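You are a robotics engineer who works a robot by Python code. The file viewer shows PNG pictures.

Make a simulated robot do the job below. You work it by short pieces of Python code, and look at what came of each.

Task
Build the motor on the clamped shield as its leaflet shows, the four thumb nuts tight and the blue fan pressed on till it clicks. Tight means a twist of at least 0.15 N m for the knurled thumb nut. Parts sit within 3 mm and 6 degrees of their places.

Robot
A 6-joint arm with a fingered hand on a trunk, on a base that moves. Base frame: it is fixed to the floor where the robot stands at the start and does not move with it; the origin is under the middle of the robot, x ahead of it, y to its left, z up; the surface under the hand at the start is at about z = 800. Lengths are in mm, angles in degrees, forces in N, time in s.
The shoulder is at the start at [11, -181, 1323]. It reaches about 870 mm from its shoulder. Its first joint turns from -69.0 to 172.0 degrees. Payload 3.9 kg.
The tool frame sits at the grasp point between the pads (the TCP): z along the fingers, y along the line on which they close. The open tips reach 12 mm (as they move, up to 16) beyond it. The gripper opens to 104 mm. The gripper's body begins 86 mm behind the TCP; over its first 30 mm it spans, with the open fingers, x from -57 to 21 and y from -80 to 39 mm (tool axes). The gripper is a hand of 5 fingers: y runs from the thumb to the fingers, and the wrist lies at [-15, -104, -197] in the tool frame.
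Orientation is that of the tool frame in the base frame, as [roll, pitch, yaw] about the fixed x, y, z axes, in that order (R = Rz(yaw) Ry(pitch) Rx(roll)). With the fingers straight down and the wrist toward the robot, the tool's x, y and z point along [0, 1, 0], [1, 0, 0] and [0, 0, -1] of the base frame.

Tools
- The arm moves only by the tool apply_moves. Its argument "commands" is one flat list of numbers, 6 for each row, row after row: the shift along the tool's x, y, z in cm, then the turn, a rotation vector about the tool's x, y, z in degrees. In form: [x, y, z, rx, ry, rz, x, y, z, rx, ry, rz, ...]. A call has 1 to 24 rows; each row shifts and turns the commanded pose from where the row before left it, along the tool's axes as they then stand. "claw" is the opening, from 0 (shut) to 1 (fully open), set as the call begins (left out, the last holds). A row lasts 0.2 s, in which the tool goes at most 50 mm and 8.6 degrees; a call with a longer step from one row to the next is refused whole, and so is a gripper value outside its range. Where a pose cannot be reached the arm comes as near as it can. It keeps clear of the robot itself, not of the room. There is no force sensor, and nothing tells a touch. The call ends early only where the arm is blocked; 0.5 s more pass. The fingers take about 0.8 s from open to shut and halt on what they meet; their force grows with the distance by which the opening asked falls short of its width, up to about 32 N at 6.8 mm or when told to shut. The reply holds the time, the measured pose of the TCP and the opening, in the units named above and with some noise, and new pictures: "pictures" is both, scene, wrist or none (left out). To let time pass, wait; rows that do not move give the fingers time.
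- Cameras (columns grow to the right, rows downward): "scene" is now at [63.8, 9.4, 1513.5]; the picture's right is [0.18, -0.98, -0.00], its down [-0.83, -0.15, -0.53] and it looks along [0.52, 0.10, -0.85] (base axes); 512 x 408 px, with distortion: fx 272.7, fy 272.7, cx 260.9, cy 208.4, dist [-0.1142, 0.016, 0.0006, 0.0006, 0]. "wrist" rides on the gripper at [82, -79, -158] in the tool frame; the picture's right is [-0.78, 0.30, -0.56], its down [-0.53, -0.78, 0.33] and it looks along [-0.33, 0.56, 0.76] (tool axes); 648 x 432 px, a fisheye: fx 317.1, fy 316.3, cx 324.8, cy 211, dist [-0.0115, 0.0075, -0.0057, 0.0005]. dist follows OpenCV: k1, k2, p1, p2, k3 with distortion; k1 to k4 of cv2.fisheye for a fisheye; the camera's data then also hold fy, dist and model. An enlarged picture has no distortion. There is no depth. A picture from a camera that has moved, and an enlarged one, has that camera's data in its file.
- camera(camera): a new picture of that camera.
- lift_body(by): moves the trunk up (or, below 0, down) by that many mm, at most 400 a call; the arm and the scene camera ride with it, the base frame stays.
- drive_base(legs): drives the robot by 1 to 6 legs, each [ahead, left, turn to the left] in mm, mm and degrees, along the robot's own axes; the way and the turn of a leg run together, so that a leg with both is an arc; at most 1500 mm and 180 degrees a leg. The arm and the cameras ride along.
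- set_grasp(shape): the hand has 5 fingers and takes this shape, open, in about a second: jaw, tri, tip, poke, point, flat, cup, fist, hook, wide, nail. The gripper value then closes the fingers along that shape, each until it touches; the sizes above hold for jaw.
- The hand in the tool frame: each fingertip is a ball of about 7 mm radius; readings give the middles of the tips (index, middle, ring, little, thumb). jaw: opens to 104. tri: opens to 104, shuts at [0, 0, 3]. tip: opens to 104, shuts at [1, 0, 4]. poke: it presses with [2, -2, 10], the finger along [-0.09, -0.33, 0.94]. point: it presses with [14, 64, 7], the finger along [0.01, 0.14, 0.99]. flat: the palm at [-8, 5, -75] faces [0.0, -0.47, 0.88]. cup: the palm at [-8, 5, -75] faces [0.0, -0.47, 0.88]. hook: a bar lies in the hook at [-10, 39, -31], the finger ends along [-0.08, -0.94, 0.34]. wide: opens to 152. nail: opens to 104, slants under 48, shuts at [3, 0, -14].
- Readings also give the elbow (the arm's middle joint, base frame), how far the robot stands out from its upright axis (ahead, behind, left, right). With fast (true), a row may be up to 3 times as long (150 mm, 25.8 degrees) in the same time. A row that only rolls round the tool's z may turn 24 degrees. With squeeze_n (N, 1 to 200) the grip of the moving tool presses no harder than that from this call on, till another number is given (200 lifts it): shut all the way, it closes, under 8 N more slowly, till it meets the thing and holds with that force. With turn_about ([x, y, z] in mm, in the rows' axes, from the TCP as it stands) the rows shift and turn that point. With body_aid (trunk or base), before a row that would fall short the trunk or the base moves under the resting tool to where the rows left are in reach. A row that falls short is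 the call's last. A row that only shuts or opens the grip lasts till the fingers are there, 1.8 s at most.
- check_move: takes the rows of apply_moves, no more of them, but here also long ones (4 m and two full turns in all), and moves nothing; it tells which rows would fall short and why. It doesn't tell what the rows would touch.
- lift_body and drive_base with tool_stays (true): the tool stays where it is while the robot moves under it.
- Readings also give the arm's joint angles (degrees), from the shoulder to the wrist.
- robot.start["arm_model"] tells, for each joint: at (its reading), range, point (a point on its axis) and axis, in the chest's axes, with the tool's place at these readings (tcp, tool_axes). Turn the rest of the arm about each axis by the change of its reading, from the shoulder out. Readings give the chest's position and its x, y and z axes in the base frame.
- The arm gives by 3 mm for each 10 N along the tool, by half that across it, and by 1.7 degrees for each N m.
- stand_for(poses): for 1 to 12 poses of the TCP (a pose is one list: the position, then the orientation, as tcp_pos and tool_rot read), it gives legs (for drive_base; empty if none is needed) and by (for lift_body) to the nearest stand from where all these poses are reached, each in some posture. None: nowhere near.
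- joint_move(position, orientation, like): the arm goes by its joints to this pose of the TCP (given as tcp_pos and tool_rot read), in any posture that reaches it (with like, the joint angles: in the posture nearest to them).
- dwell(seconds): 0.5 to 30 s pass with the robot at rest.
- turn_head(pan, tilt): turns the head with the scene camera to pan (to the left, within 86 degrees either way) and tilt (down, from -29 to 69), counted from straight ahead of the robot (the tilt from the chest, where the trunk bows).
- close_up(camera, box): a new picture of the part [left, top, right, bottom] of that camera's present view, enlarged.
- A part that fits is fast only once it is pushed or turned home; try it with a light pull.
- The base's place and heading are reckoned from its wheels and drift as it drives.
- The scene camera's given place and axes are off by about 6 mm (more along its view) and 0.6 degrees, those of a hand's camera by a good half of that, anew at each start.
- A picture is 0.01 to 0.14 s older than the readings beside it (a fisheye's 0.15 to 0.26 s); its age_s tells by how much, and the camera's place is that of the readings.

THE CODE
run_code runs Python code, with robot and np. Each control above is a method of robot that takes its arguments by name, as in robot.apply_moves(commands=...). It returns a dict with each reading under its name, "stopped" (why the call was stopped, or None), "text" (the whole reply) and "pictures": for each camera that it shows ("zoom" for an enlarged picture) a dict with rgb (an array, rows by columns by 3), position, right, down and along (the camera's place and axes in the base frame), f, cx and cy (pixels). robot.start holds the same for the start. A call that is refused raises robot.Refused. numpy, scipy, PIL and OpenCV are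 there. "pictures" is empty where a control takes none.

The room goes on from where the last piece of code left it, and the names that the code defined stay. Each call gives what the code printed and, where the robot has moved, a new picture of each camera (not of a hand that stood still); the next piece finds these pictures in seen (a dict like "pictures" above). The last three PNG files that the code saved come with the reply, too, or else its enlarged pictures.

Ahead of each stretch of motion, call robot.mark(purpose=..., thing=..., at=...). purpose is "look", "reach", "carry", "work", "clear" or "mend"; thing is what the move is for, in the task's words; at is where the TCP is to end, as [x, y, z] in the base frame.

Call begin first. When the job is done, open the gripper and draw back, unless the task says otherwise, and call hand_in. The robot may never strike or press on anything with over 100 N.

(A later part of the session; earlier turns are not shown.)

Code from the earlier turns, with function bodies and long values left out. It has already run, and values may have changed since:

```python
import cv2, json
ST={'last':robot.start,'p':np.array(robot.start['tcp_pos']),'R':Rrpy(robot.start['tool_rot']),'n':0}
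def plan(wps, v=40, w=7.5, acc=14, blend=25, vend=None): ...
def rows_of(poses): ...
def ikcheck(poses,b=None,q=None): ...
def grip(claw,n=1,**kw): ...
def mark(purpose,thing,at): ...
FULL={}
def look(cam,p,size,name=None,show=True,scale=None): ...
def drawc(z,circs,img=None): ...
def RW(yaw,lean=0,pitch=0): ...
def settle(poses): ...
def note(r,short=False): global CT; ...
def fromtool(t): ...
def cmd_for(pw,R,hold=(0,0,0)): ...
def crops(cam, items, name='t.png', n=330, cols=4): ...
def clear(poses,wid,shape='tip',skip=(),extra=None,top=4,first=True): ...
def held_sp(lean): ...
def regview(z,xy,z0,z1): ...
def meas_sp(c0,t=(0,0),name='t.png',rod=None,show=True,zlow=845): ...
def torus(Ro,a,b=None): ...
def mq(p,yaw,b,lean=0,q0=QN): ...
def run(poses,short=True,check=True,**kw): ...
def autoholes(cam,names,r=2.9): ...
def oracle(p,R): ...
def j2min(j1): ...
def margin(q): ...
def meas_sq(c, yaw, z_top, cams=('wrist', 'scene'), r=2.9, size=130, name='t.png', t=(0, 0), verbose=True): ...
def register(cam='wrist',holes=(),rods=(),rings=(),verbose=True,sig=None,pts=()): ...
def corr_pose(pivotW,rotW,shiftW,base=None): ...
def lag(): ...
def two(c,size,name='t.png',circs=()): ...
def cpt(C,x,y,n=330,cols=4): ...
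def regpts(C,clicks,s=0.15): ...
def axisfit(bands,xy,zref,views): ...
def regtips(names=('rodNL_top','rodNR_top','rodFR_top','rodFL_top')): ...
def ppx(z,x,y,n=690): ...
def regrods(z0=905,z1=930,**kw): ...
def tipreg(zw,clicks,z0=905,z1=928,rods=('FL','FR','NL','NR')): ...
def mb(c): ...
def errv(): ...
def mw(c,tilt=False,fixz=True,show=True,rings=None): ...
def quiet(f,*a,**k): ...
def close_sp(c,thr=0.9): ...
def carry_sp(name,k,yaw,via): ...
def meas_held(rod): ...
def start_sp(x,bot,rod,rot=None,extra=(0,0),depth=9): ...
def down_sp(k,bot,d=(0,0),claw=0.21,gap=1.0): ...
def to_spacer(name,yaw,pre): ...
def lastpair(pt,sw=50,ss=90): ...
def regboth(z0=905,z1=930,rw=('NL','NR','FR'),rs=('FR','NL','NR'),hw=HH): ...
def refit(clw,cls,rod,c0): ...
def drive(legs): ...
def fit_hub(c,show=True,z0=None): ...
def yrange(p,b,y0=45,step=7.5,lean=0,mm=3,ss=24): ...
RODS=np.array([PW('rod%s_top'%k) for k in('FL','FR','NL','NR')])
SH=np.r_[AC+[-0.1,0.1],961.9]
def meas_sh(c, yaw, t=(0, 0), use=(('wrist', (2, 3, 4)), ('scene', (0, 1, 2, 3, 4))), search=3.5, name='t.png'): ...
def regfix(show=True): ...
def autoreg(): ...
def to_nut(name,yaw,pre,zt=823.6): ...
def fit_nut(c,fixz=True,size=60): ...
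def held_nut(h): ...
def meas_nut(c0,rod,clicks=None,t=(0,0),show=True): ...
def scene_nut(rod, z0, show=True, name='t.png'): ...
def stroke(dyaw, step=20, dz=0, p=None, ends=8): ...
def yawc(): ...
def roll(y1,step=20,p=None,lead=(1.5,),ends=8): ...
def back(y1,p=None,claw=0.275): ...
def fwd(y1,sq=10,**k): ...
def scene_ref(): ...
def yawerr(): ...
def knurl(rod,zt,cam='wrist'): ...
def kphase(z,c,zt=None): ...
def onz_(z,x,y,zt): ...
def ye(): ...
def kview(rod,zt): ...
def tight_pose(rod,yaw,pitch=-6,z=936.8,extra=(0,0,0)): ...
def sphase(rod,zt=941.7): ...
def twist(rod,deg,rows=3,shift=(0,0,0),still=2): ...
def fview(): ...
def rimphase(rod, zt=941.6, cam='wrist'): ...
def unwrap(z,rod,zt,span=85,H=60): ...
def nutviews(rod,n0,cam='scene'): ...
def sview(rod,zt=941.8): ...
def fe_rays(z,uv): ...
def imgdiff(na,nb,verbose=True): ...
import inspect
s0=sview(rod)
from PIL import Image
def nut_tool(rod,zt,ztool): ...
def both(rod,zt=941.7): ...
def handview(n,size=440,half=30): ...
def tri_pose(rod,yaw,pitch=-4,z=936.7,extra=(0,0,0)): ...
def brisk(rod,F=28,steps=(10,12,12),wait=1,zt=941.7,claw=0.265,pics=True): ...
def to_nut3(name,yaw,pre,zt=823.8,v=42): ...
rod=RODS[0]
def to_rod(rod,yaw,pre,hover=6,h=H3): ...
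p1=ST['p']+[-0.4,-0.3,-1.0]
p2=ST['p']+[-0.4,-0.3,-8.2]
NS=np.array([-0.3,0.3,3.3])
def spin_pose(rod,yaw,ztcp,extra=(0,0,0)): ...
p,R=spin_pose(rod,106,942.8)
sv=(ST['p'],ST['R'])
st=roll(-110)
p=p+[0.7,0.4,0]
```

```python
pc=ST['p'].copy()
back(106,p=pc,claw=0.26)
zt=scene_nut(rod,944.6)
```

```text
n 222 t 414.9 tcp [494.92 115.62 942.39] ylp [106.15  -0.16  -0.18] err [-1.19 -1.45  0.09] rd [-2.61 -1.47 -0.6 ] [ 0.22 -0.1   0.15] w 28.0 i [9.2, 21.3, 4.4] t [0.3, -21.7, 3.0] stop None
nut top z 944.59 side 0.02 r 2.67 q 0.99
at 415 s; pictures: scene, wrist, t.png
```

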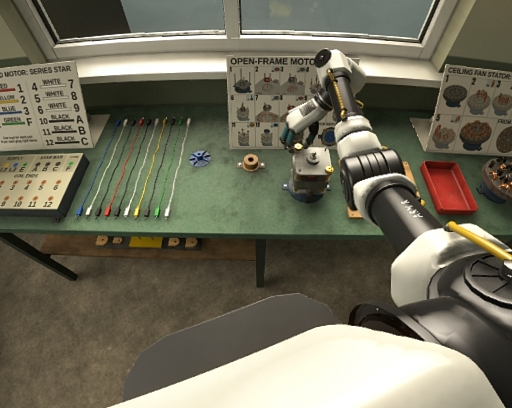

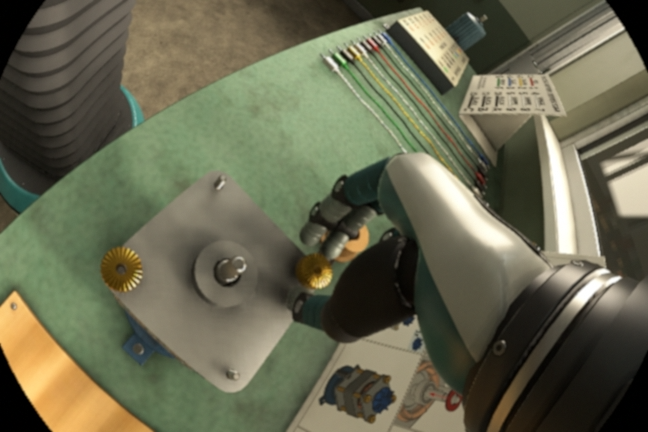

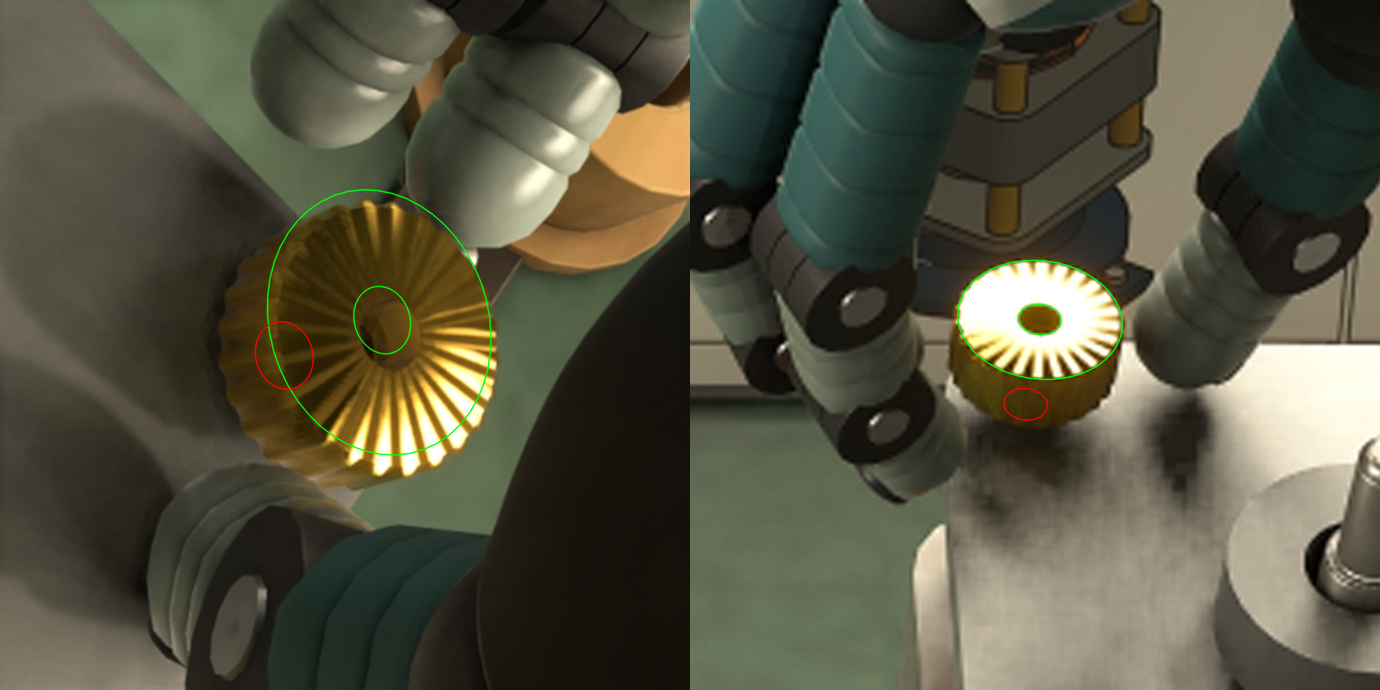

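```python
def cyc(rod,zt,y0,y1,off=(0.9,0.5),sq=10,dz=0.45,claw=0.26,show=False):
    pz=spin_pose(rod,y0,max(zt-2.3,940.5),extra=(off[0],off[1],0))[0]
    fwd(y1,sq=sq,p=pz,lead=(1.5,1.5,1.5)); print('   tips',[ST['last']['fingertips'][i] for i in(0,1,4)])
    pz=spin_pose(rod,y0,max(zt-dz-2.3,940.5),extra=(off[0],off[1],0))[0]
    back(y0,p=pz,claw=claw)
    return scene_nut(rod,zt-dz,show=show)
print(roll(-104,lead=(1.5,1.5,1.5))[0][0],len(roll(-104,lead=(1.5,1.5,1.5))))
def fwd2(y1,sq,p):
    # shut with the hand still (the row lasts till the fingers are there), then roll
    rows=[(ST['p'],ST['R'])]+roll(y1,p=p,lead=(3,)); return run(rows,claw=0,squeeze_n=sq)
def cyc(rod,zt,y0,y1,off=(0.9,0.5),sq=10,dz=0.45,claw=0.26,show=False):
    pz=spin_pose(rod,y0,max(zt-2.3,940.5),extra=(off[0],off[1],0))[0]
    fwd2(y1,sq,pz); tp=[ST['last']['fingertips'][i] for i in(0,1,4)]; print('   tips',tp)
    if ST['last']['gripper_width']<9: grip(claw); raise Exception('grip slipped')
    pz=spin_pose(rod,y0,max(zt-dz-2.3,940.5),extra=(off[0],off[1],0))[0]
    back(y0,p=pz,claw=claw)
    return scene_nut(rod,zt-dz,show=show)
for i in range(3): zt=cyc(rod,zt,106,-104,show=i==2)
```

```text
[496.11 117.07 942.3 ] 15
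n 223 t 418.6 tcp [497.42 115.18 942.16] ylp [-104.19    0.56    0.19] err [ 1.11 -1.99 -0.33] rd [ 0.89 -2.47  0.11] [ 0.04 -0.59 -0.18] w 14.3 i [9.6, 10.7, 4.6] t [0.6, -17.2, 2.3] stop None
   tips [[9.6, 10.7, 4.6], [-7.8, 12.3, 4.5], [0.6, -17.2, 2.3]]
n 224 t 421.7 tcp [494.91 116.93 940.52] ylp [105.92   0.07  -0.16] err [-1.39 -0.24 -1.51] rd [-1.41 -0.67 -0.34] [ 0.13  0.11 -0.08] w 27.6 i [8.5, 20.4, 3.2] t [0.3, -20.7, 3.4] stop None
nut top z 944.11 side 0.03 r 2.67 q 1.00
n 225 t 425.7 tcp [496.73 115.55 941.78] ylp [-104.09    0.72   -0.14] err [ 0.42 -1.62 -0.22] rd [ 1.29  0.23 -0.01] [-0.31 -0.67 -0.09] w 13.5 i [9.0, 12.3, 4.8] t [-0.7, -15.6, 3.6] stop None
   tips [[9.0, 12.3, 4.8], [-8.6, 14.0, 3.4], [-0.7, -15.6, 3.6]]
n 226 t 429.0 tcp [494.58 116.07 941.42] ylp [105.79   0.26  -0.2 ] err [-1.73 -1.1  -0.14] rd [-2.41 -1.57  0.04] [ 0.12  0.31 -0.21] w 27.8 i [9.6, 20.3, 2.8] t [-0.5, -21.2, 3.4] stop None
nut top z 943.64 side 0.10 r 2.67 q 0.99
n 227 t 432.6 tcp [496.93 116.18 941.28] ylp [-104.16    0.55   -0.1 ] err [ 0.62 -0.99 -0.26] rd [ 0.79 -0.97  0.46] [-0.23 -0.51 -0.16] w 13.4 i [10.6, 11.1, 4.0] t [1.1, -16.7, 3.1] stop None
   tips [[10.6, 11.1, 4.0], [-8.7, 13.3, 2.4], [1.1, -16.7, 3.1]]
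n 228 t 435.8 tcp [495.36 116.36 941.77] ylp [105.95  -0.07   0.03] err [-0.95 -0.81  0.68] rd [-1.91 -1.37 -0.69] [-0.01 -0.07 -0.05] w 27.8 i [9.0, 19.6, 3.5] t [1.2, -20.6, 3.0] stop None
nut top z 943.31 side 0.03 r 2.69 q 1.00
at 436 s; pictures: scene, wrist, t.png
```

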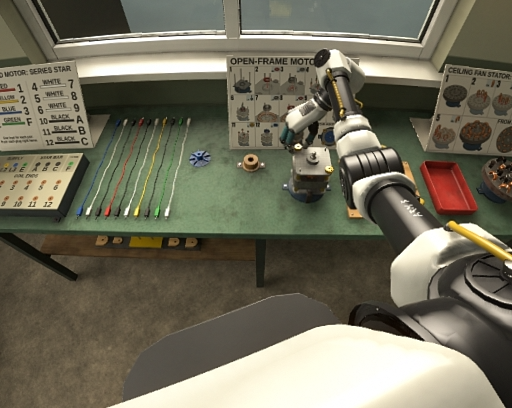

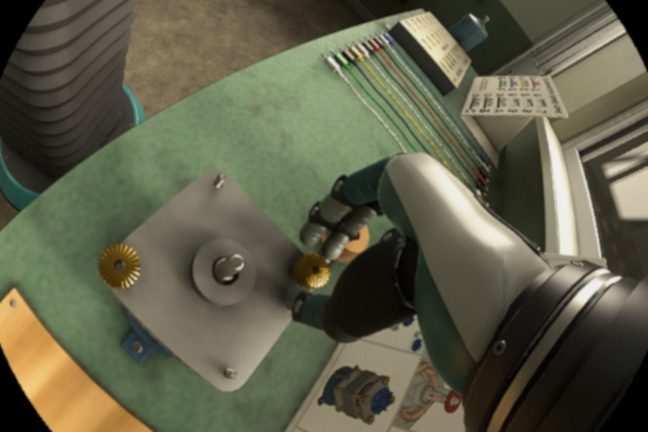

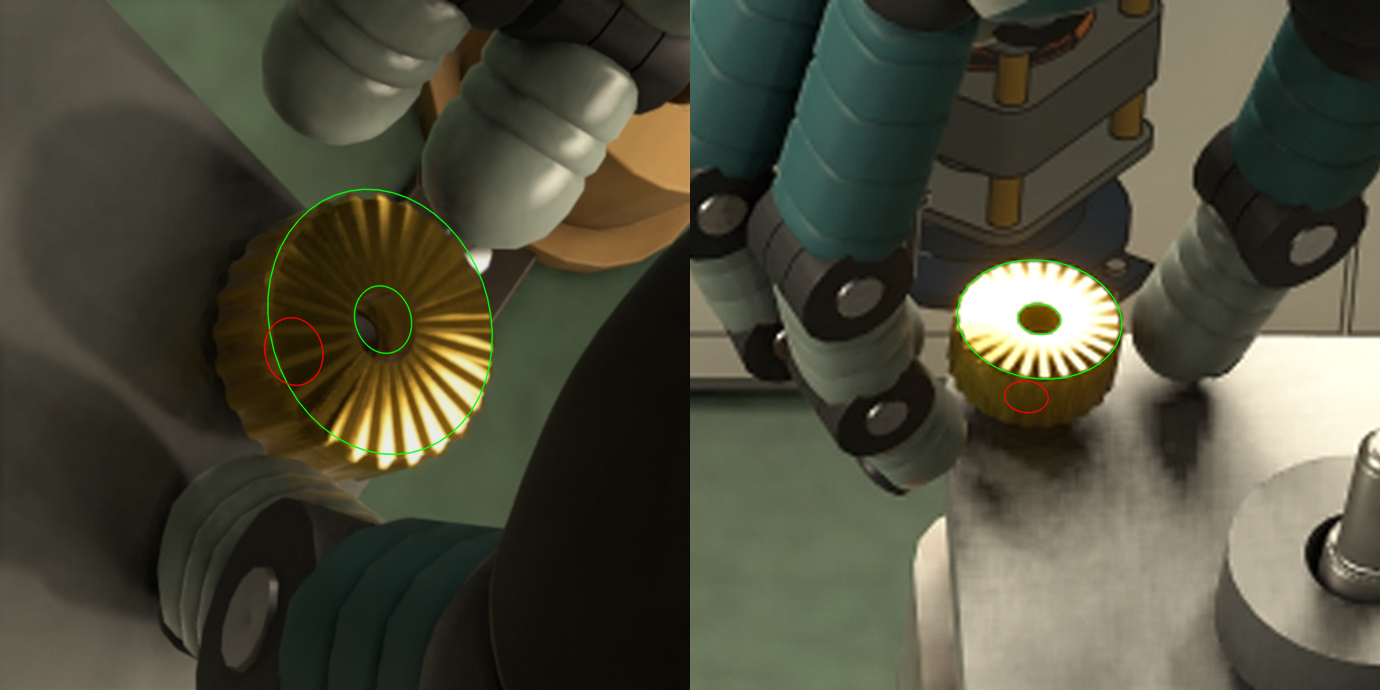

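```python
for i in range(3): zt=cyc(rod,zt,106,-104,show=i==2,off=(0.7,0.5))
s0=sview(rod); Image.fromarray(unwrap(s0,rod,zt)).save('u.png')
```

```text
n 229 t 439.5 tcp [497.61 115.92 941.98] ylp [-104.33    0.53    0.21] err [ 1.5  -1.25  0.77] rd [ 0.89 -2.77  0.39] [ 0.08 -0.56 -0.33] w 15.3 i [9.2, 10.1, 3.9] t [0.0, -16.3, 3.3] stop None
   tips [[9.2, 10.1, 3.9], [-9.6, 11.5, 2.8], [0.0, -16.3, 3.3]]
n 230 t 442.4 tcp [494.74 117.43 939.66] ylp [105.88  -0.22  -0.16] err [-1.37  0.26 -1.1 ] rd [-1.51 -0.07 -0.36] [ 0.22 -0.17 -0.12] w 27.7 i [9.2, 20.5, 4.6] t [0.6, -21.4, 2.4] stop None
nut top z 942.74 side 0.06 r 2.68 q 0.92
n 231 t 446.4 tcp [497.65 116.01 941.52] ylp [-103.92    0.68   -0.2 ] err [ 1.54 -1.16  0.82] rd [ 1.79 -2.57 -0.2 ] [-0.36 -0.61  0.08] w 9.9 i [8.7, 7.3, 4.4] t [1.6, -13.2, 2.4] stop None
   tips [[8.7, 7.3, 4.4], [-8.9, 9.5, 2.8], [1.6, -13.2, 2.4]]
n 232 t 449.5 tcp [494.3  116.08 941.87] ylp [105.97  -0.07  -0.04] err [-1.81 -1.09  1.17] rd [-1.11 -1.67  0.8 ] [ 0.05 -0.06 -0.03] w 28.0 i [7.6, 21.5, 4.0] t [0.2, -21.8, 2.9] stop None
nut top z 942.26 side -0.01 r 2.70 q 0.86
n 233 t 453.2 tcp [498.53 117.44 942.11] ylp [-104.12    0.75   -0.34] err [2.42 0.27 1.41] rd [ 1.69 -1.47 -0.2 ] [-0.51 -0.65 -0.12] w 8.5 i [8.8, 7.3, 3.4] t [1.2, -13.5, 2.7] stop None
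   tips [[8.8, 7.3, 3.4], [-8.8, 10.8, 3.1], [1.2, -13.5, 2.7]]
n 234 t 454.6 tcp [494.   117.22 940.63] ylp [-104.22   -0.01   -0.15] err [-2.11  0.05 -0.07] rd [-2.01 -1.67  0.7 ] [-0.14  0.05 -0.22] w 27.2 i [7.7, 20.8, 3.9] t [-0.1, -22.2, 3.2] stop None
Traceback (most recent call last):
  File "code249", line 1, in <module>
    for i in range(3): zt=cyc(rod,zt,106,-104,show=i==2,off=(0.7,0.5))
                          ~~~^^^^^^^^^^^^^^^^^^^^^^^^^^^^^^^^^^^^^^^^^
  File "code248", line 14, in cyc
    if ST['last']['gripper_width']<9: grip(claw); raise Exception('grip slipped')
                                                  ^^^^^^^^^^^^^^^^^^^^^^^^^^^^^^^
Exception: grip slipped
at 455 s; pictures: scene, wrist, 2081_zoom.png, 2089_zoom.png
```

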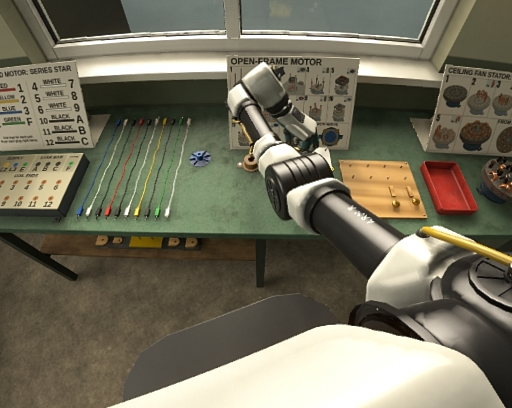

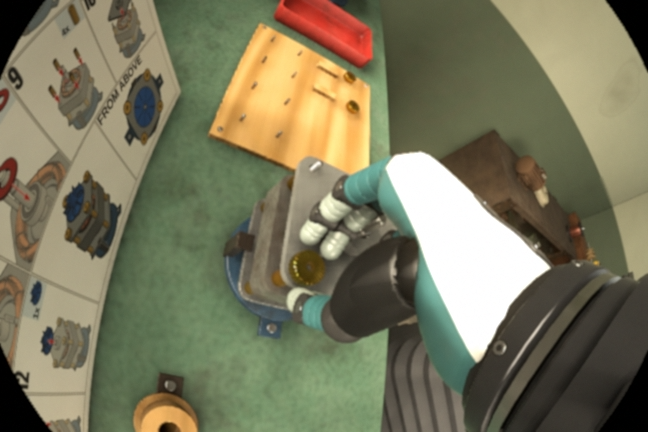

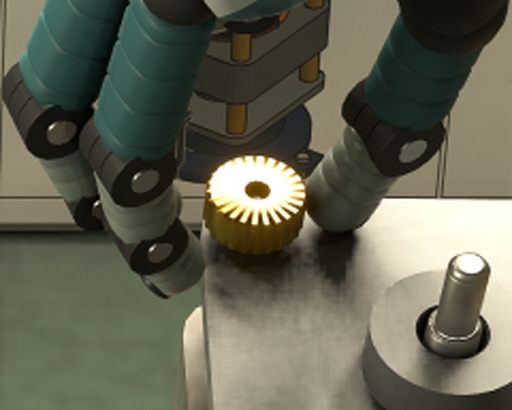

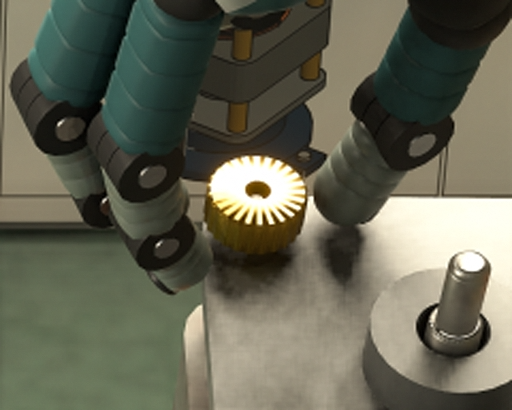

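```python
pz=spin_pose(rod,106,940.2,extra=(0.9,0.6,0))[0]
back(106,p=pz,claw=0.26)
zt=scene_nut(rod,941.8); s0=sview(rod); Image.fromarray(unwrap(s0,rod,zt)).save('u.png')
Image.fromarray(np.hstack([cv2.resize(np.ascontiguousarray(FULL[('wrist',n)]['rgb'][215:335,255:375]),(420,420),interpolation=cv2.INTER_CUBIC) for n in (229,231,233) if ('wrist',n) in FULL])).save('h.png') if ('wrist',233) in FULL else None
```

```text
n 235 t 457.7 tcp [495.96 115.37 939.51] ylp [105.85  -0.07   0.08] err [-0.35 -1.9  -0.89] rd [-0.81 -1.57  0.4 ] [-0.06 -0.09 -0.15] w 27.2 i [7.7, 20.8, 3.9] t [0.7, -21.6, 2.4] stop None
nut top z 941.93 side -0.01 r 2.71 q 0.82
at 458 s; pictures: scene, wrist, t.png, u.png, h.png
```

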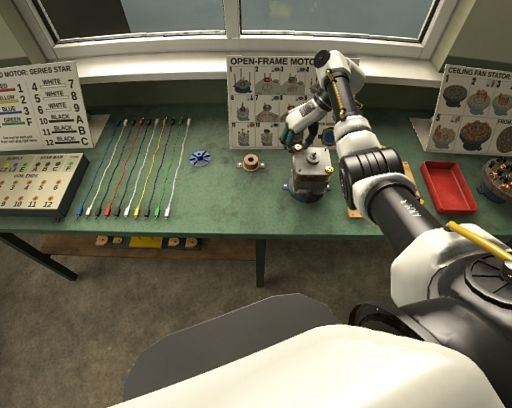

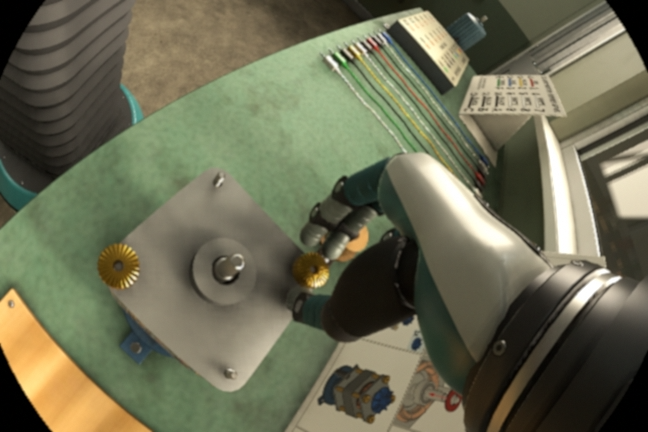

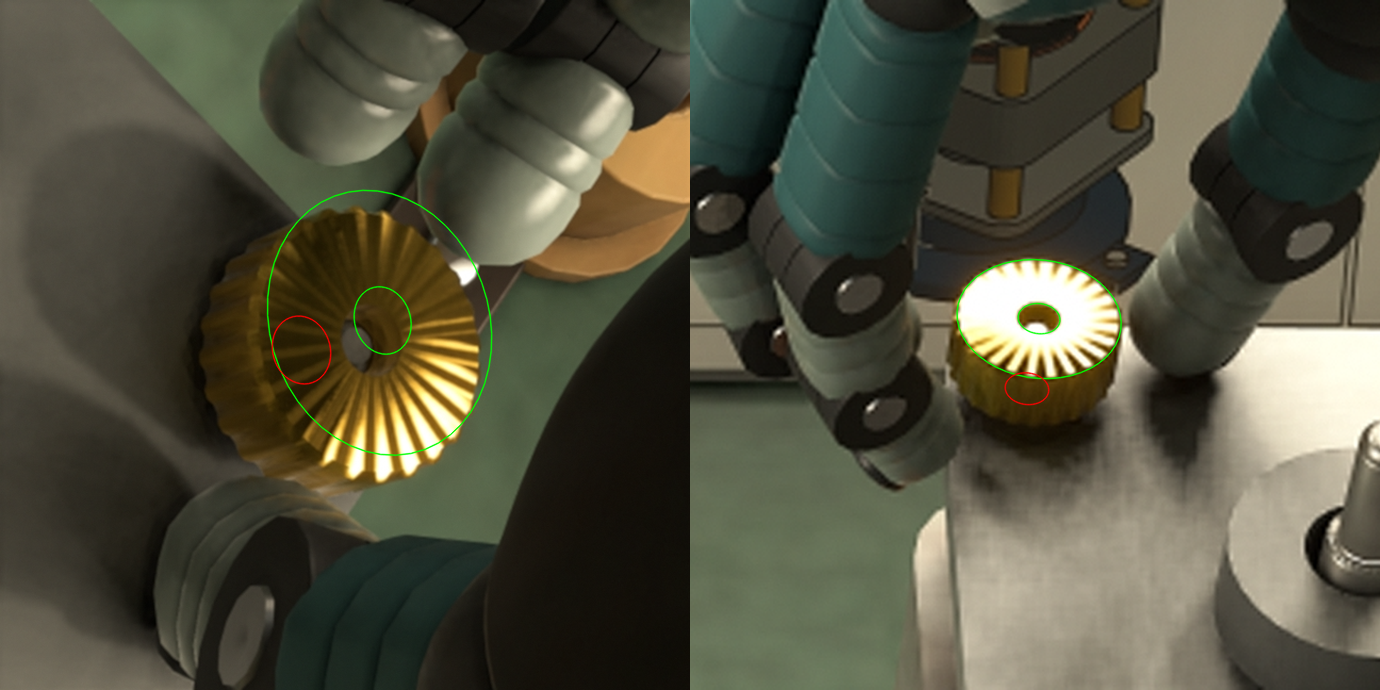

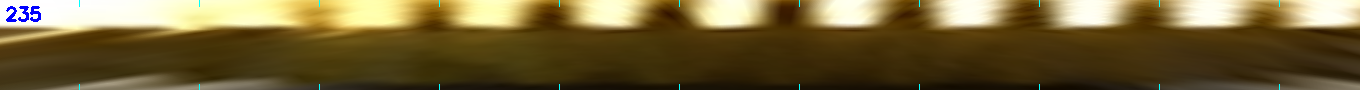

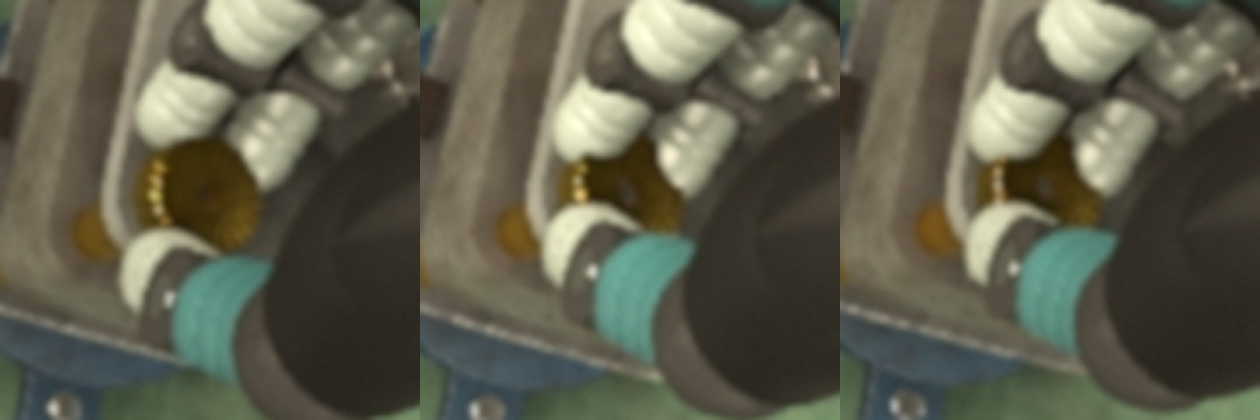

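```python
NT=np.array([0.2,0.7,3.2])
p,R=tri_pose(rod,104,pitch=-5,z=937.3,extra=(0.7,0.6,0))
run(settle(plan([(p,R)],v=10,w=3.5)),claw=0.26)
q,ph=nut_tool(rod,941.9,-1.3); both(rod,941.9); s0=sview(rod)
```

```text
n 236 t 458.8 tcp [496.06 114.42 941.24] ylp [103.76  -0.07  -4.74] err [-0.48 -1.95  0.61] rd [-0.24 -1.07  1.67] [-0.24 -0.13 -0.19] w 27.5 i [7.7, 20.8, 3.9] t [0.7, -21.6, 2.4] stop None
knurl (0.29, 0.112) nut in tool [-0.62  0.9  -0.59] ye [-0.19 -0.16]
  at tool z -1.3: [-0.24  0.54]
at 459 s; pictures: scene, wrist, t.png
```

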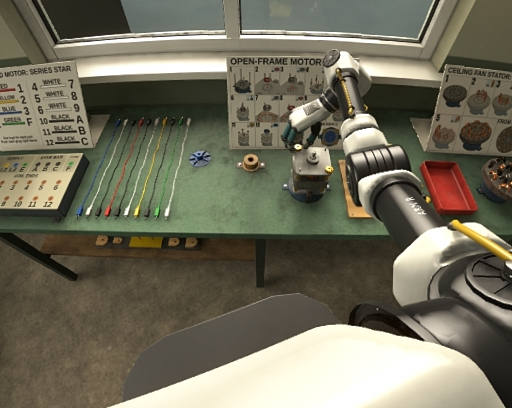

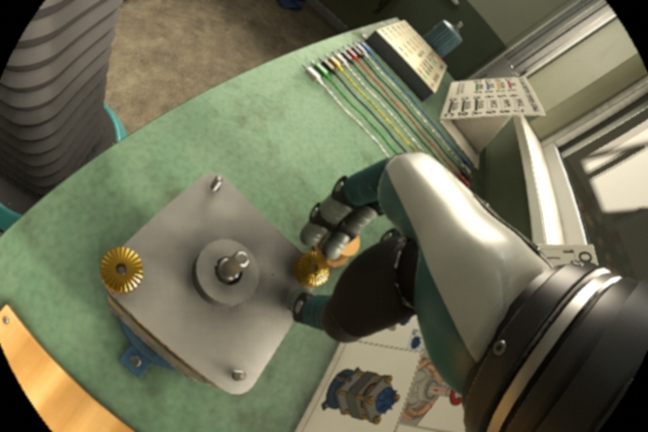

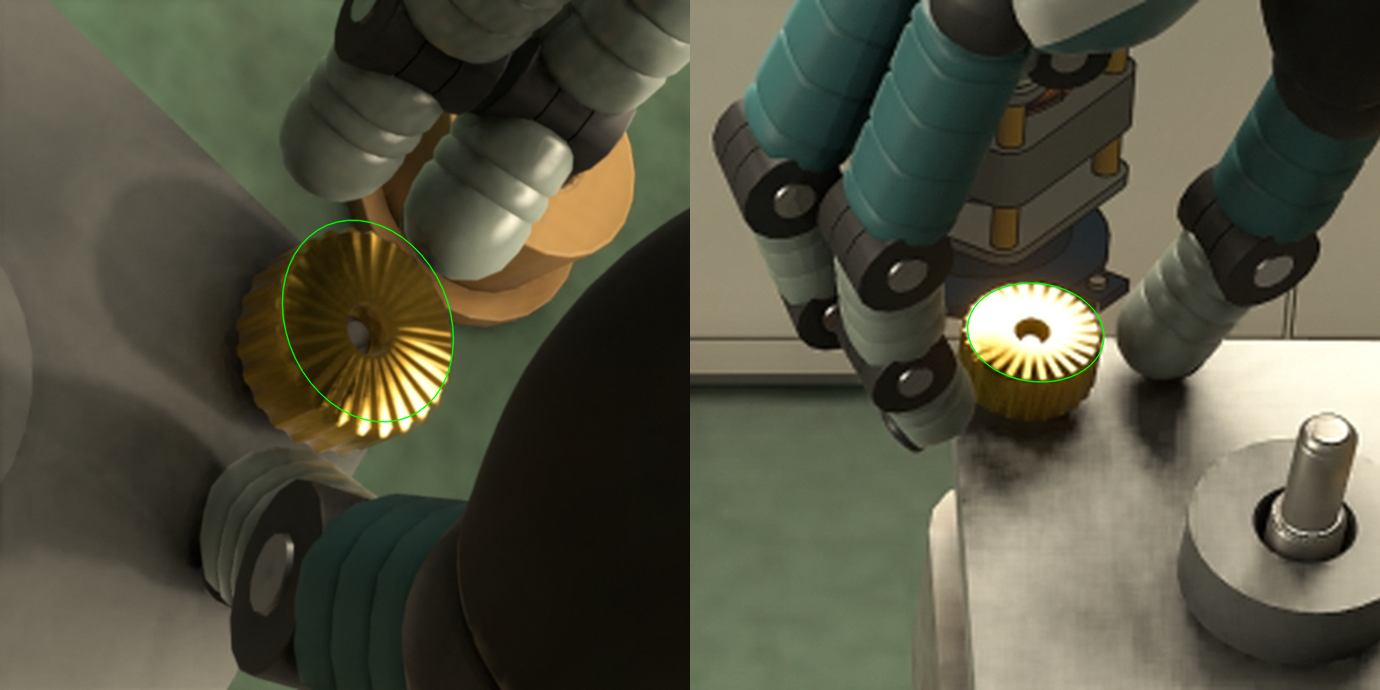

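```python
def tw(rod,deg,rows,F=200,close=False,zt=941.9,still=2,shift=(0,0,0)):
    ps=([(ST['p'],ST['R'])] if close else [])+twist(rod,deg,rows=rows,shift=shift,still=still)
    run(ps,claw=0,squeeze_n=F); print('   tips',[ST['last']['fingertips'][i] for i in(0,1,4)])
    nut_tool(rod,zt,-1.3); both(rod,zt); SV.append(sview(rod))
    Image.fromarray(np.vstack([unwrap(s,rod,zt) for s in SV[-5:]])).save('u.png')
SV=[s0]
tw(rod,19,4,close=True)
```

```text
n 237 t 461.1 tcp [492.73 116.23 939.16] ylp [85.05  0.46 -4.91] err [-3.19 -0.05 -1.47] rd [-3.32  0.42 -0.83] [-0.05  0.46  0.09] w 1.4 i [8.1, 0.7, 3.0] t [6.9, -6.0, 1.0] stop None
   tips [[8.1, 0.7, 3.0], [-8.4, 10.7, 4.0], [6.9, -6.0, 1.0]]
knurl (-2.05, 0.037) nut in tool [-2.96  0.3  -2.75] ye [0.09 0.04]
  at tool z -1.3: [-3.75  1.04]
at 461 s; pictures: scene, wrist, t.png, u.png
```

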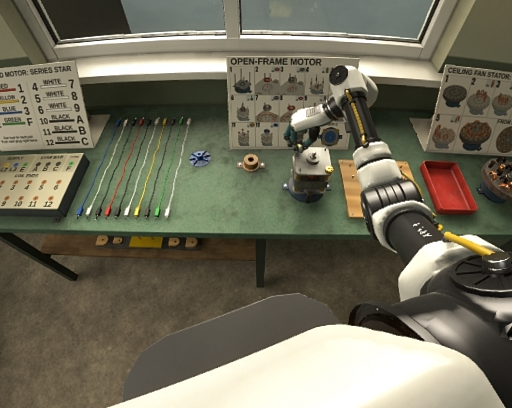

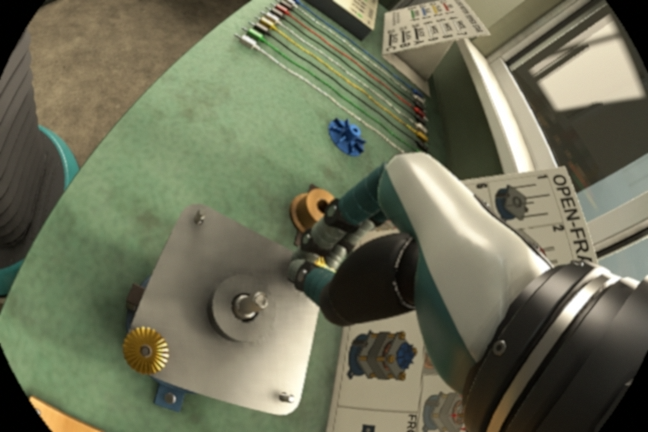

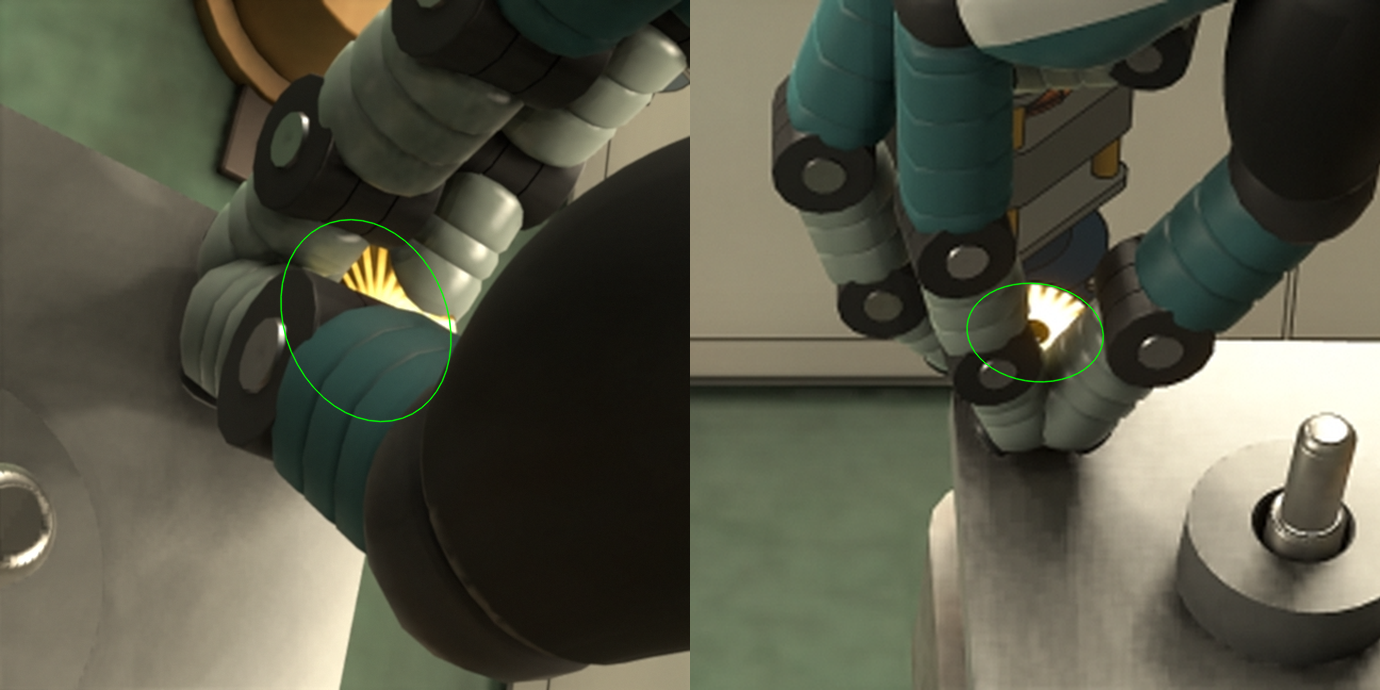

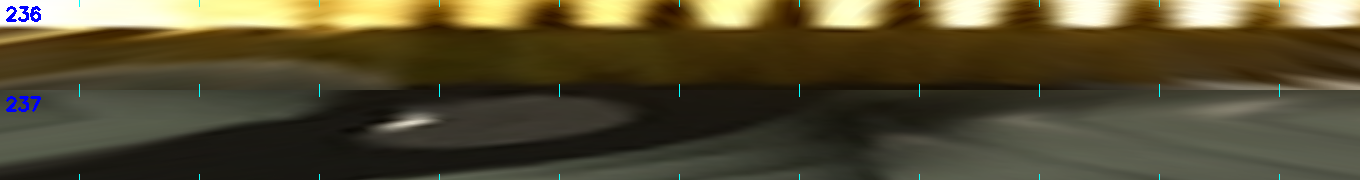

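```python
print(ST['last']['text'][:700])
zs=look('scene',np.r_[rod[:2],938],60,show=False)
T=np.array(ST['last']['fingertips']); TW=[fromtool(t) for t in T[[0,1,4]]]
print(np.round(TW,1), [round(np.hypot(*(t[:2]-rod[:2])),1) for t in TW])
C=crops('wrist',[(RODS[1],7),(RODS[2],7),(SH,9),(np.r_[RODS[3][:2],941.7],9)],'c.png')
z=dict(zs); z['scale']=2.4; im=drawc(z,[(np.r_[rod[:2],941.9],10.8),(np.r_[rod[:2],933.6],10.8),(np.r_[rod[:2],929],5,(0,0),(255,0,0))]+[(t,0.6,(0,0),(255,255,0)) for t in TW]); Image.fromarray(im).save('t.png')
```

```text
time: 461.1
tcp_pos: [492.6, 116.7, 939.8]
tool_rot: [175.0, -0.5, 175.0]
gripper_width: 1.4
shape: tri
fingertips: [[8.1, 0.7, 3.0], [-8.4, 10.7, 4.0], [-24.8, -5.7, -64.6], [-35.2, -5.9, -70.4], [6.9, -6.0, 1.0]]
joint angles: [36.5, 27.6, 0.0, 68.9, 62.9, -92.4, -66.1]
elbow: [180.8, -9.8, 1106.8]
joints allow a turn about the tool's z of: [210.0, -30.0]
trunk travel left (down, up): [-425.0, 32.0]
robot x, y, heading: [-138.0, 222.6, 21.9]
stands out: [606.0, 311.0, 284.0, 501.0]
chest position: [-160.8, 210.6, 1323.6]
chest axes: [[0.9287, 0.3708, -0.0038], [-0.3708, 0.9287, 0.0026], [0.0045, -0.001, 1.0]]
head pan, tilt: [-22.0, 58.1]
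[[486.7 116.5 936.3]
 [504.  125.1 936. ]
 [487.3 109.6 937.7]] [np.float64(11.0), np.float64(11.7), np.float64(11.8)]
at 461 s; pictures: c.png, t.png
```

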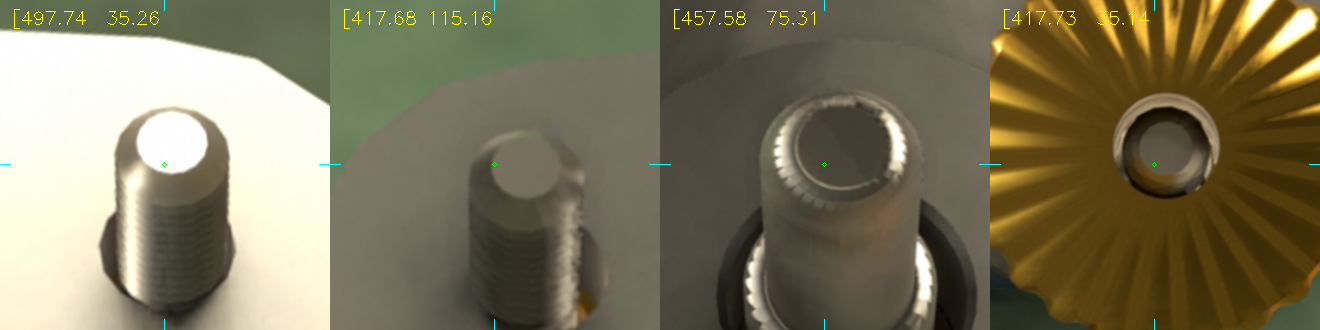

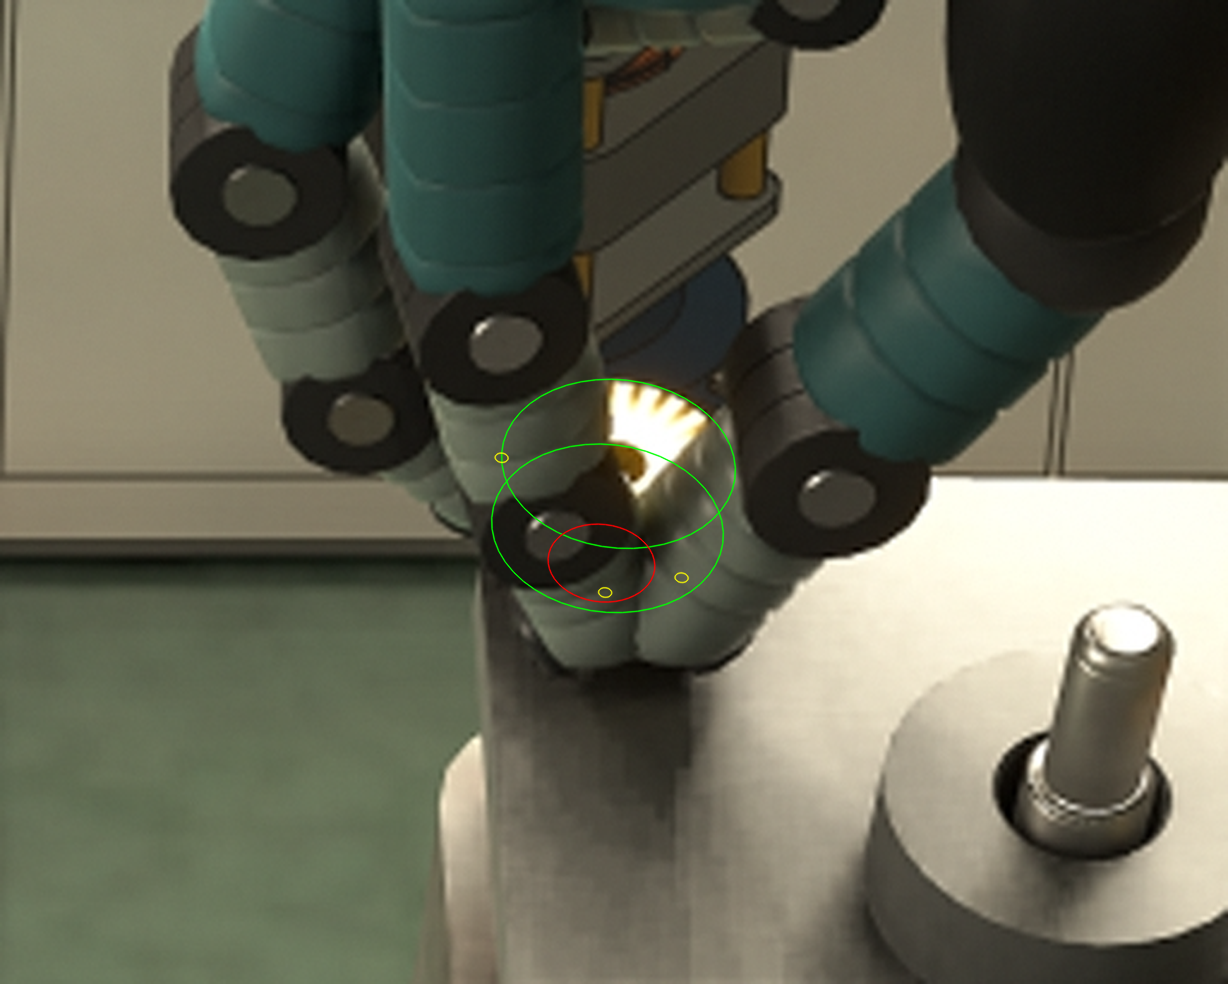

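```python
mark('mend','knurled thumb nut',ST['p'])
grip(0.27,n=1); grip(0.27,n=1)
nut_tool(rod,941.9,-1.3); scene_nut(rod,941.8,show=False); both(rod,941.9); SV.append(sview(rod))
Image.fromarray(np.vstack([unwrap(s,rod,941.9) for s in (SV[0],SV[-1])])).save('u.png')
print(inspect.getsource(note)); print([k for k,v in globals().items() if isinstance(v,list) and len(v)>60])
```

```text
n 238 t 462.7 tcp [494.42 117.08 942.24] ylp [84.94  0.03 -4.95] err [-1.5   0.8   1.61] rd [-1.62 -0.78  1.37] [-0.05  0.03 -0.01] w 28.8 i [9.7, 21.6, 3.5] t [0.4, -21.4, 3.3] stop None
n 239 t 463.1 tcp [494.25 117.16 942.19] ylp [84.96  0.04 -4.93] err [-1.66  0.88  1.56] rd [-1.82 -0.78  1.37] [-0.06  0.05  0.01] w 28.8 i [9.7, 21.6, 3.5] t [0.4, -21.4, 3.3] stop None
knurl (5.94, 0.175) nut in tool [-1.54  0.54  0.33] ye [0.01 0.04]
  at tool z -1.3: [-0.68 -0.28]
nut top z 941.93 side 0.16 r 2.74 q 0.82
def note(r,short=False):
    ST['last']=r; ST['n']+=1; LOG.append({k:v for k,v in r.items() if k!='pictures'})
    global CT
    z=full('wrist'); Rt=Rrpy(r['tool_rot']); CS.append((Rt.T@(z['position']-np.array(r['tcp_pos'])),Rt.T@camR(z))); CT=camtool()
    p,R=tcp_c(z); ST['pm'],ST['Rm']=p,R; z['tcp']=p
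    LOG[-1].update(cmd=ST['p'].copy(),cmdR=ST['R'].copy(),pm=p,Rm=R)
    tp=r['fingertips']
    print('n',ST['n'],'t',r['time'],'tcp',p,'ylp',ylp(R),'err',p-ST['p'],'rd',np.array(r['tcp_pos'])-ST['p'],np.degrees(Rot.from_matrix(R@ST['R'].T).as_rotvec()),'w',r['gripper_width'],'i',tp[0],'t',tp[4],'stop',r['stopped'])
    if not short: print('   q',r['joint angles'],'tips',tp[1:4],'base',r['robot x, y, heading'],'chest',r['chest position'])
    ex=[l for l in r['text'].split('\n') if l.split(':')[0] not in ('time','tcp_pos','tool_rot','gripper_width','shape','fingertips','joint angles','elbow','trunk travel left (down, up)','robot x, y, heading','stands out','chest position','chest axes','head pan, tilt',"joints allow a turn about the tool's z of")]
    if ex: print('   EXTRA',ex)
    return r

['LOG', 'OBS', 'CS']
at 463 s; pictures: scene, wrist, t.png, u.png
```

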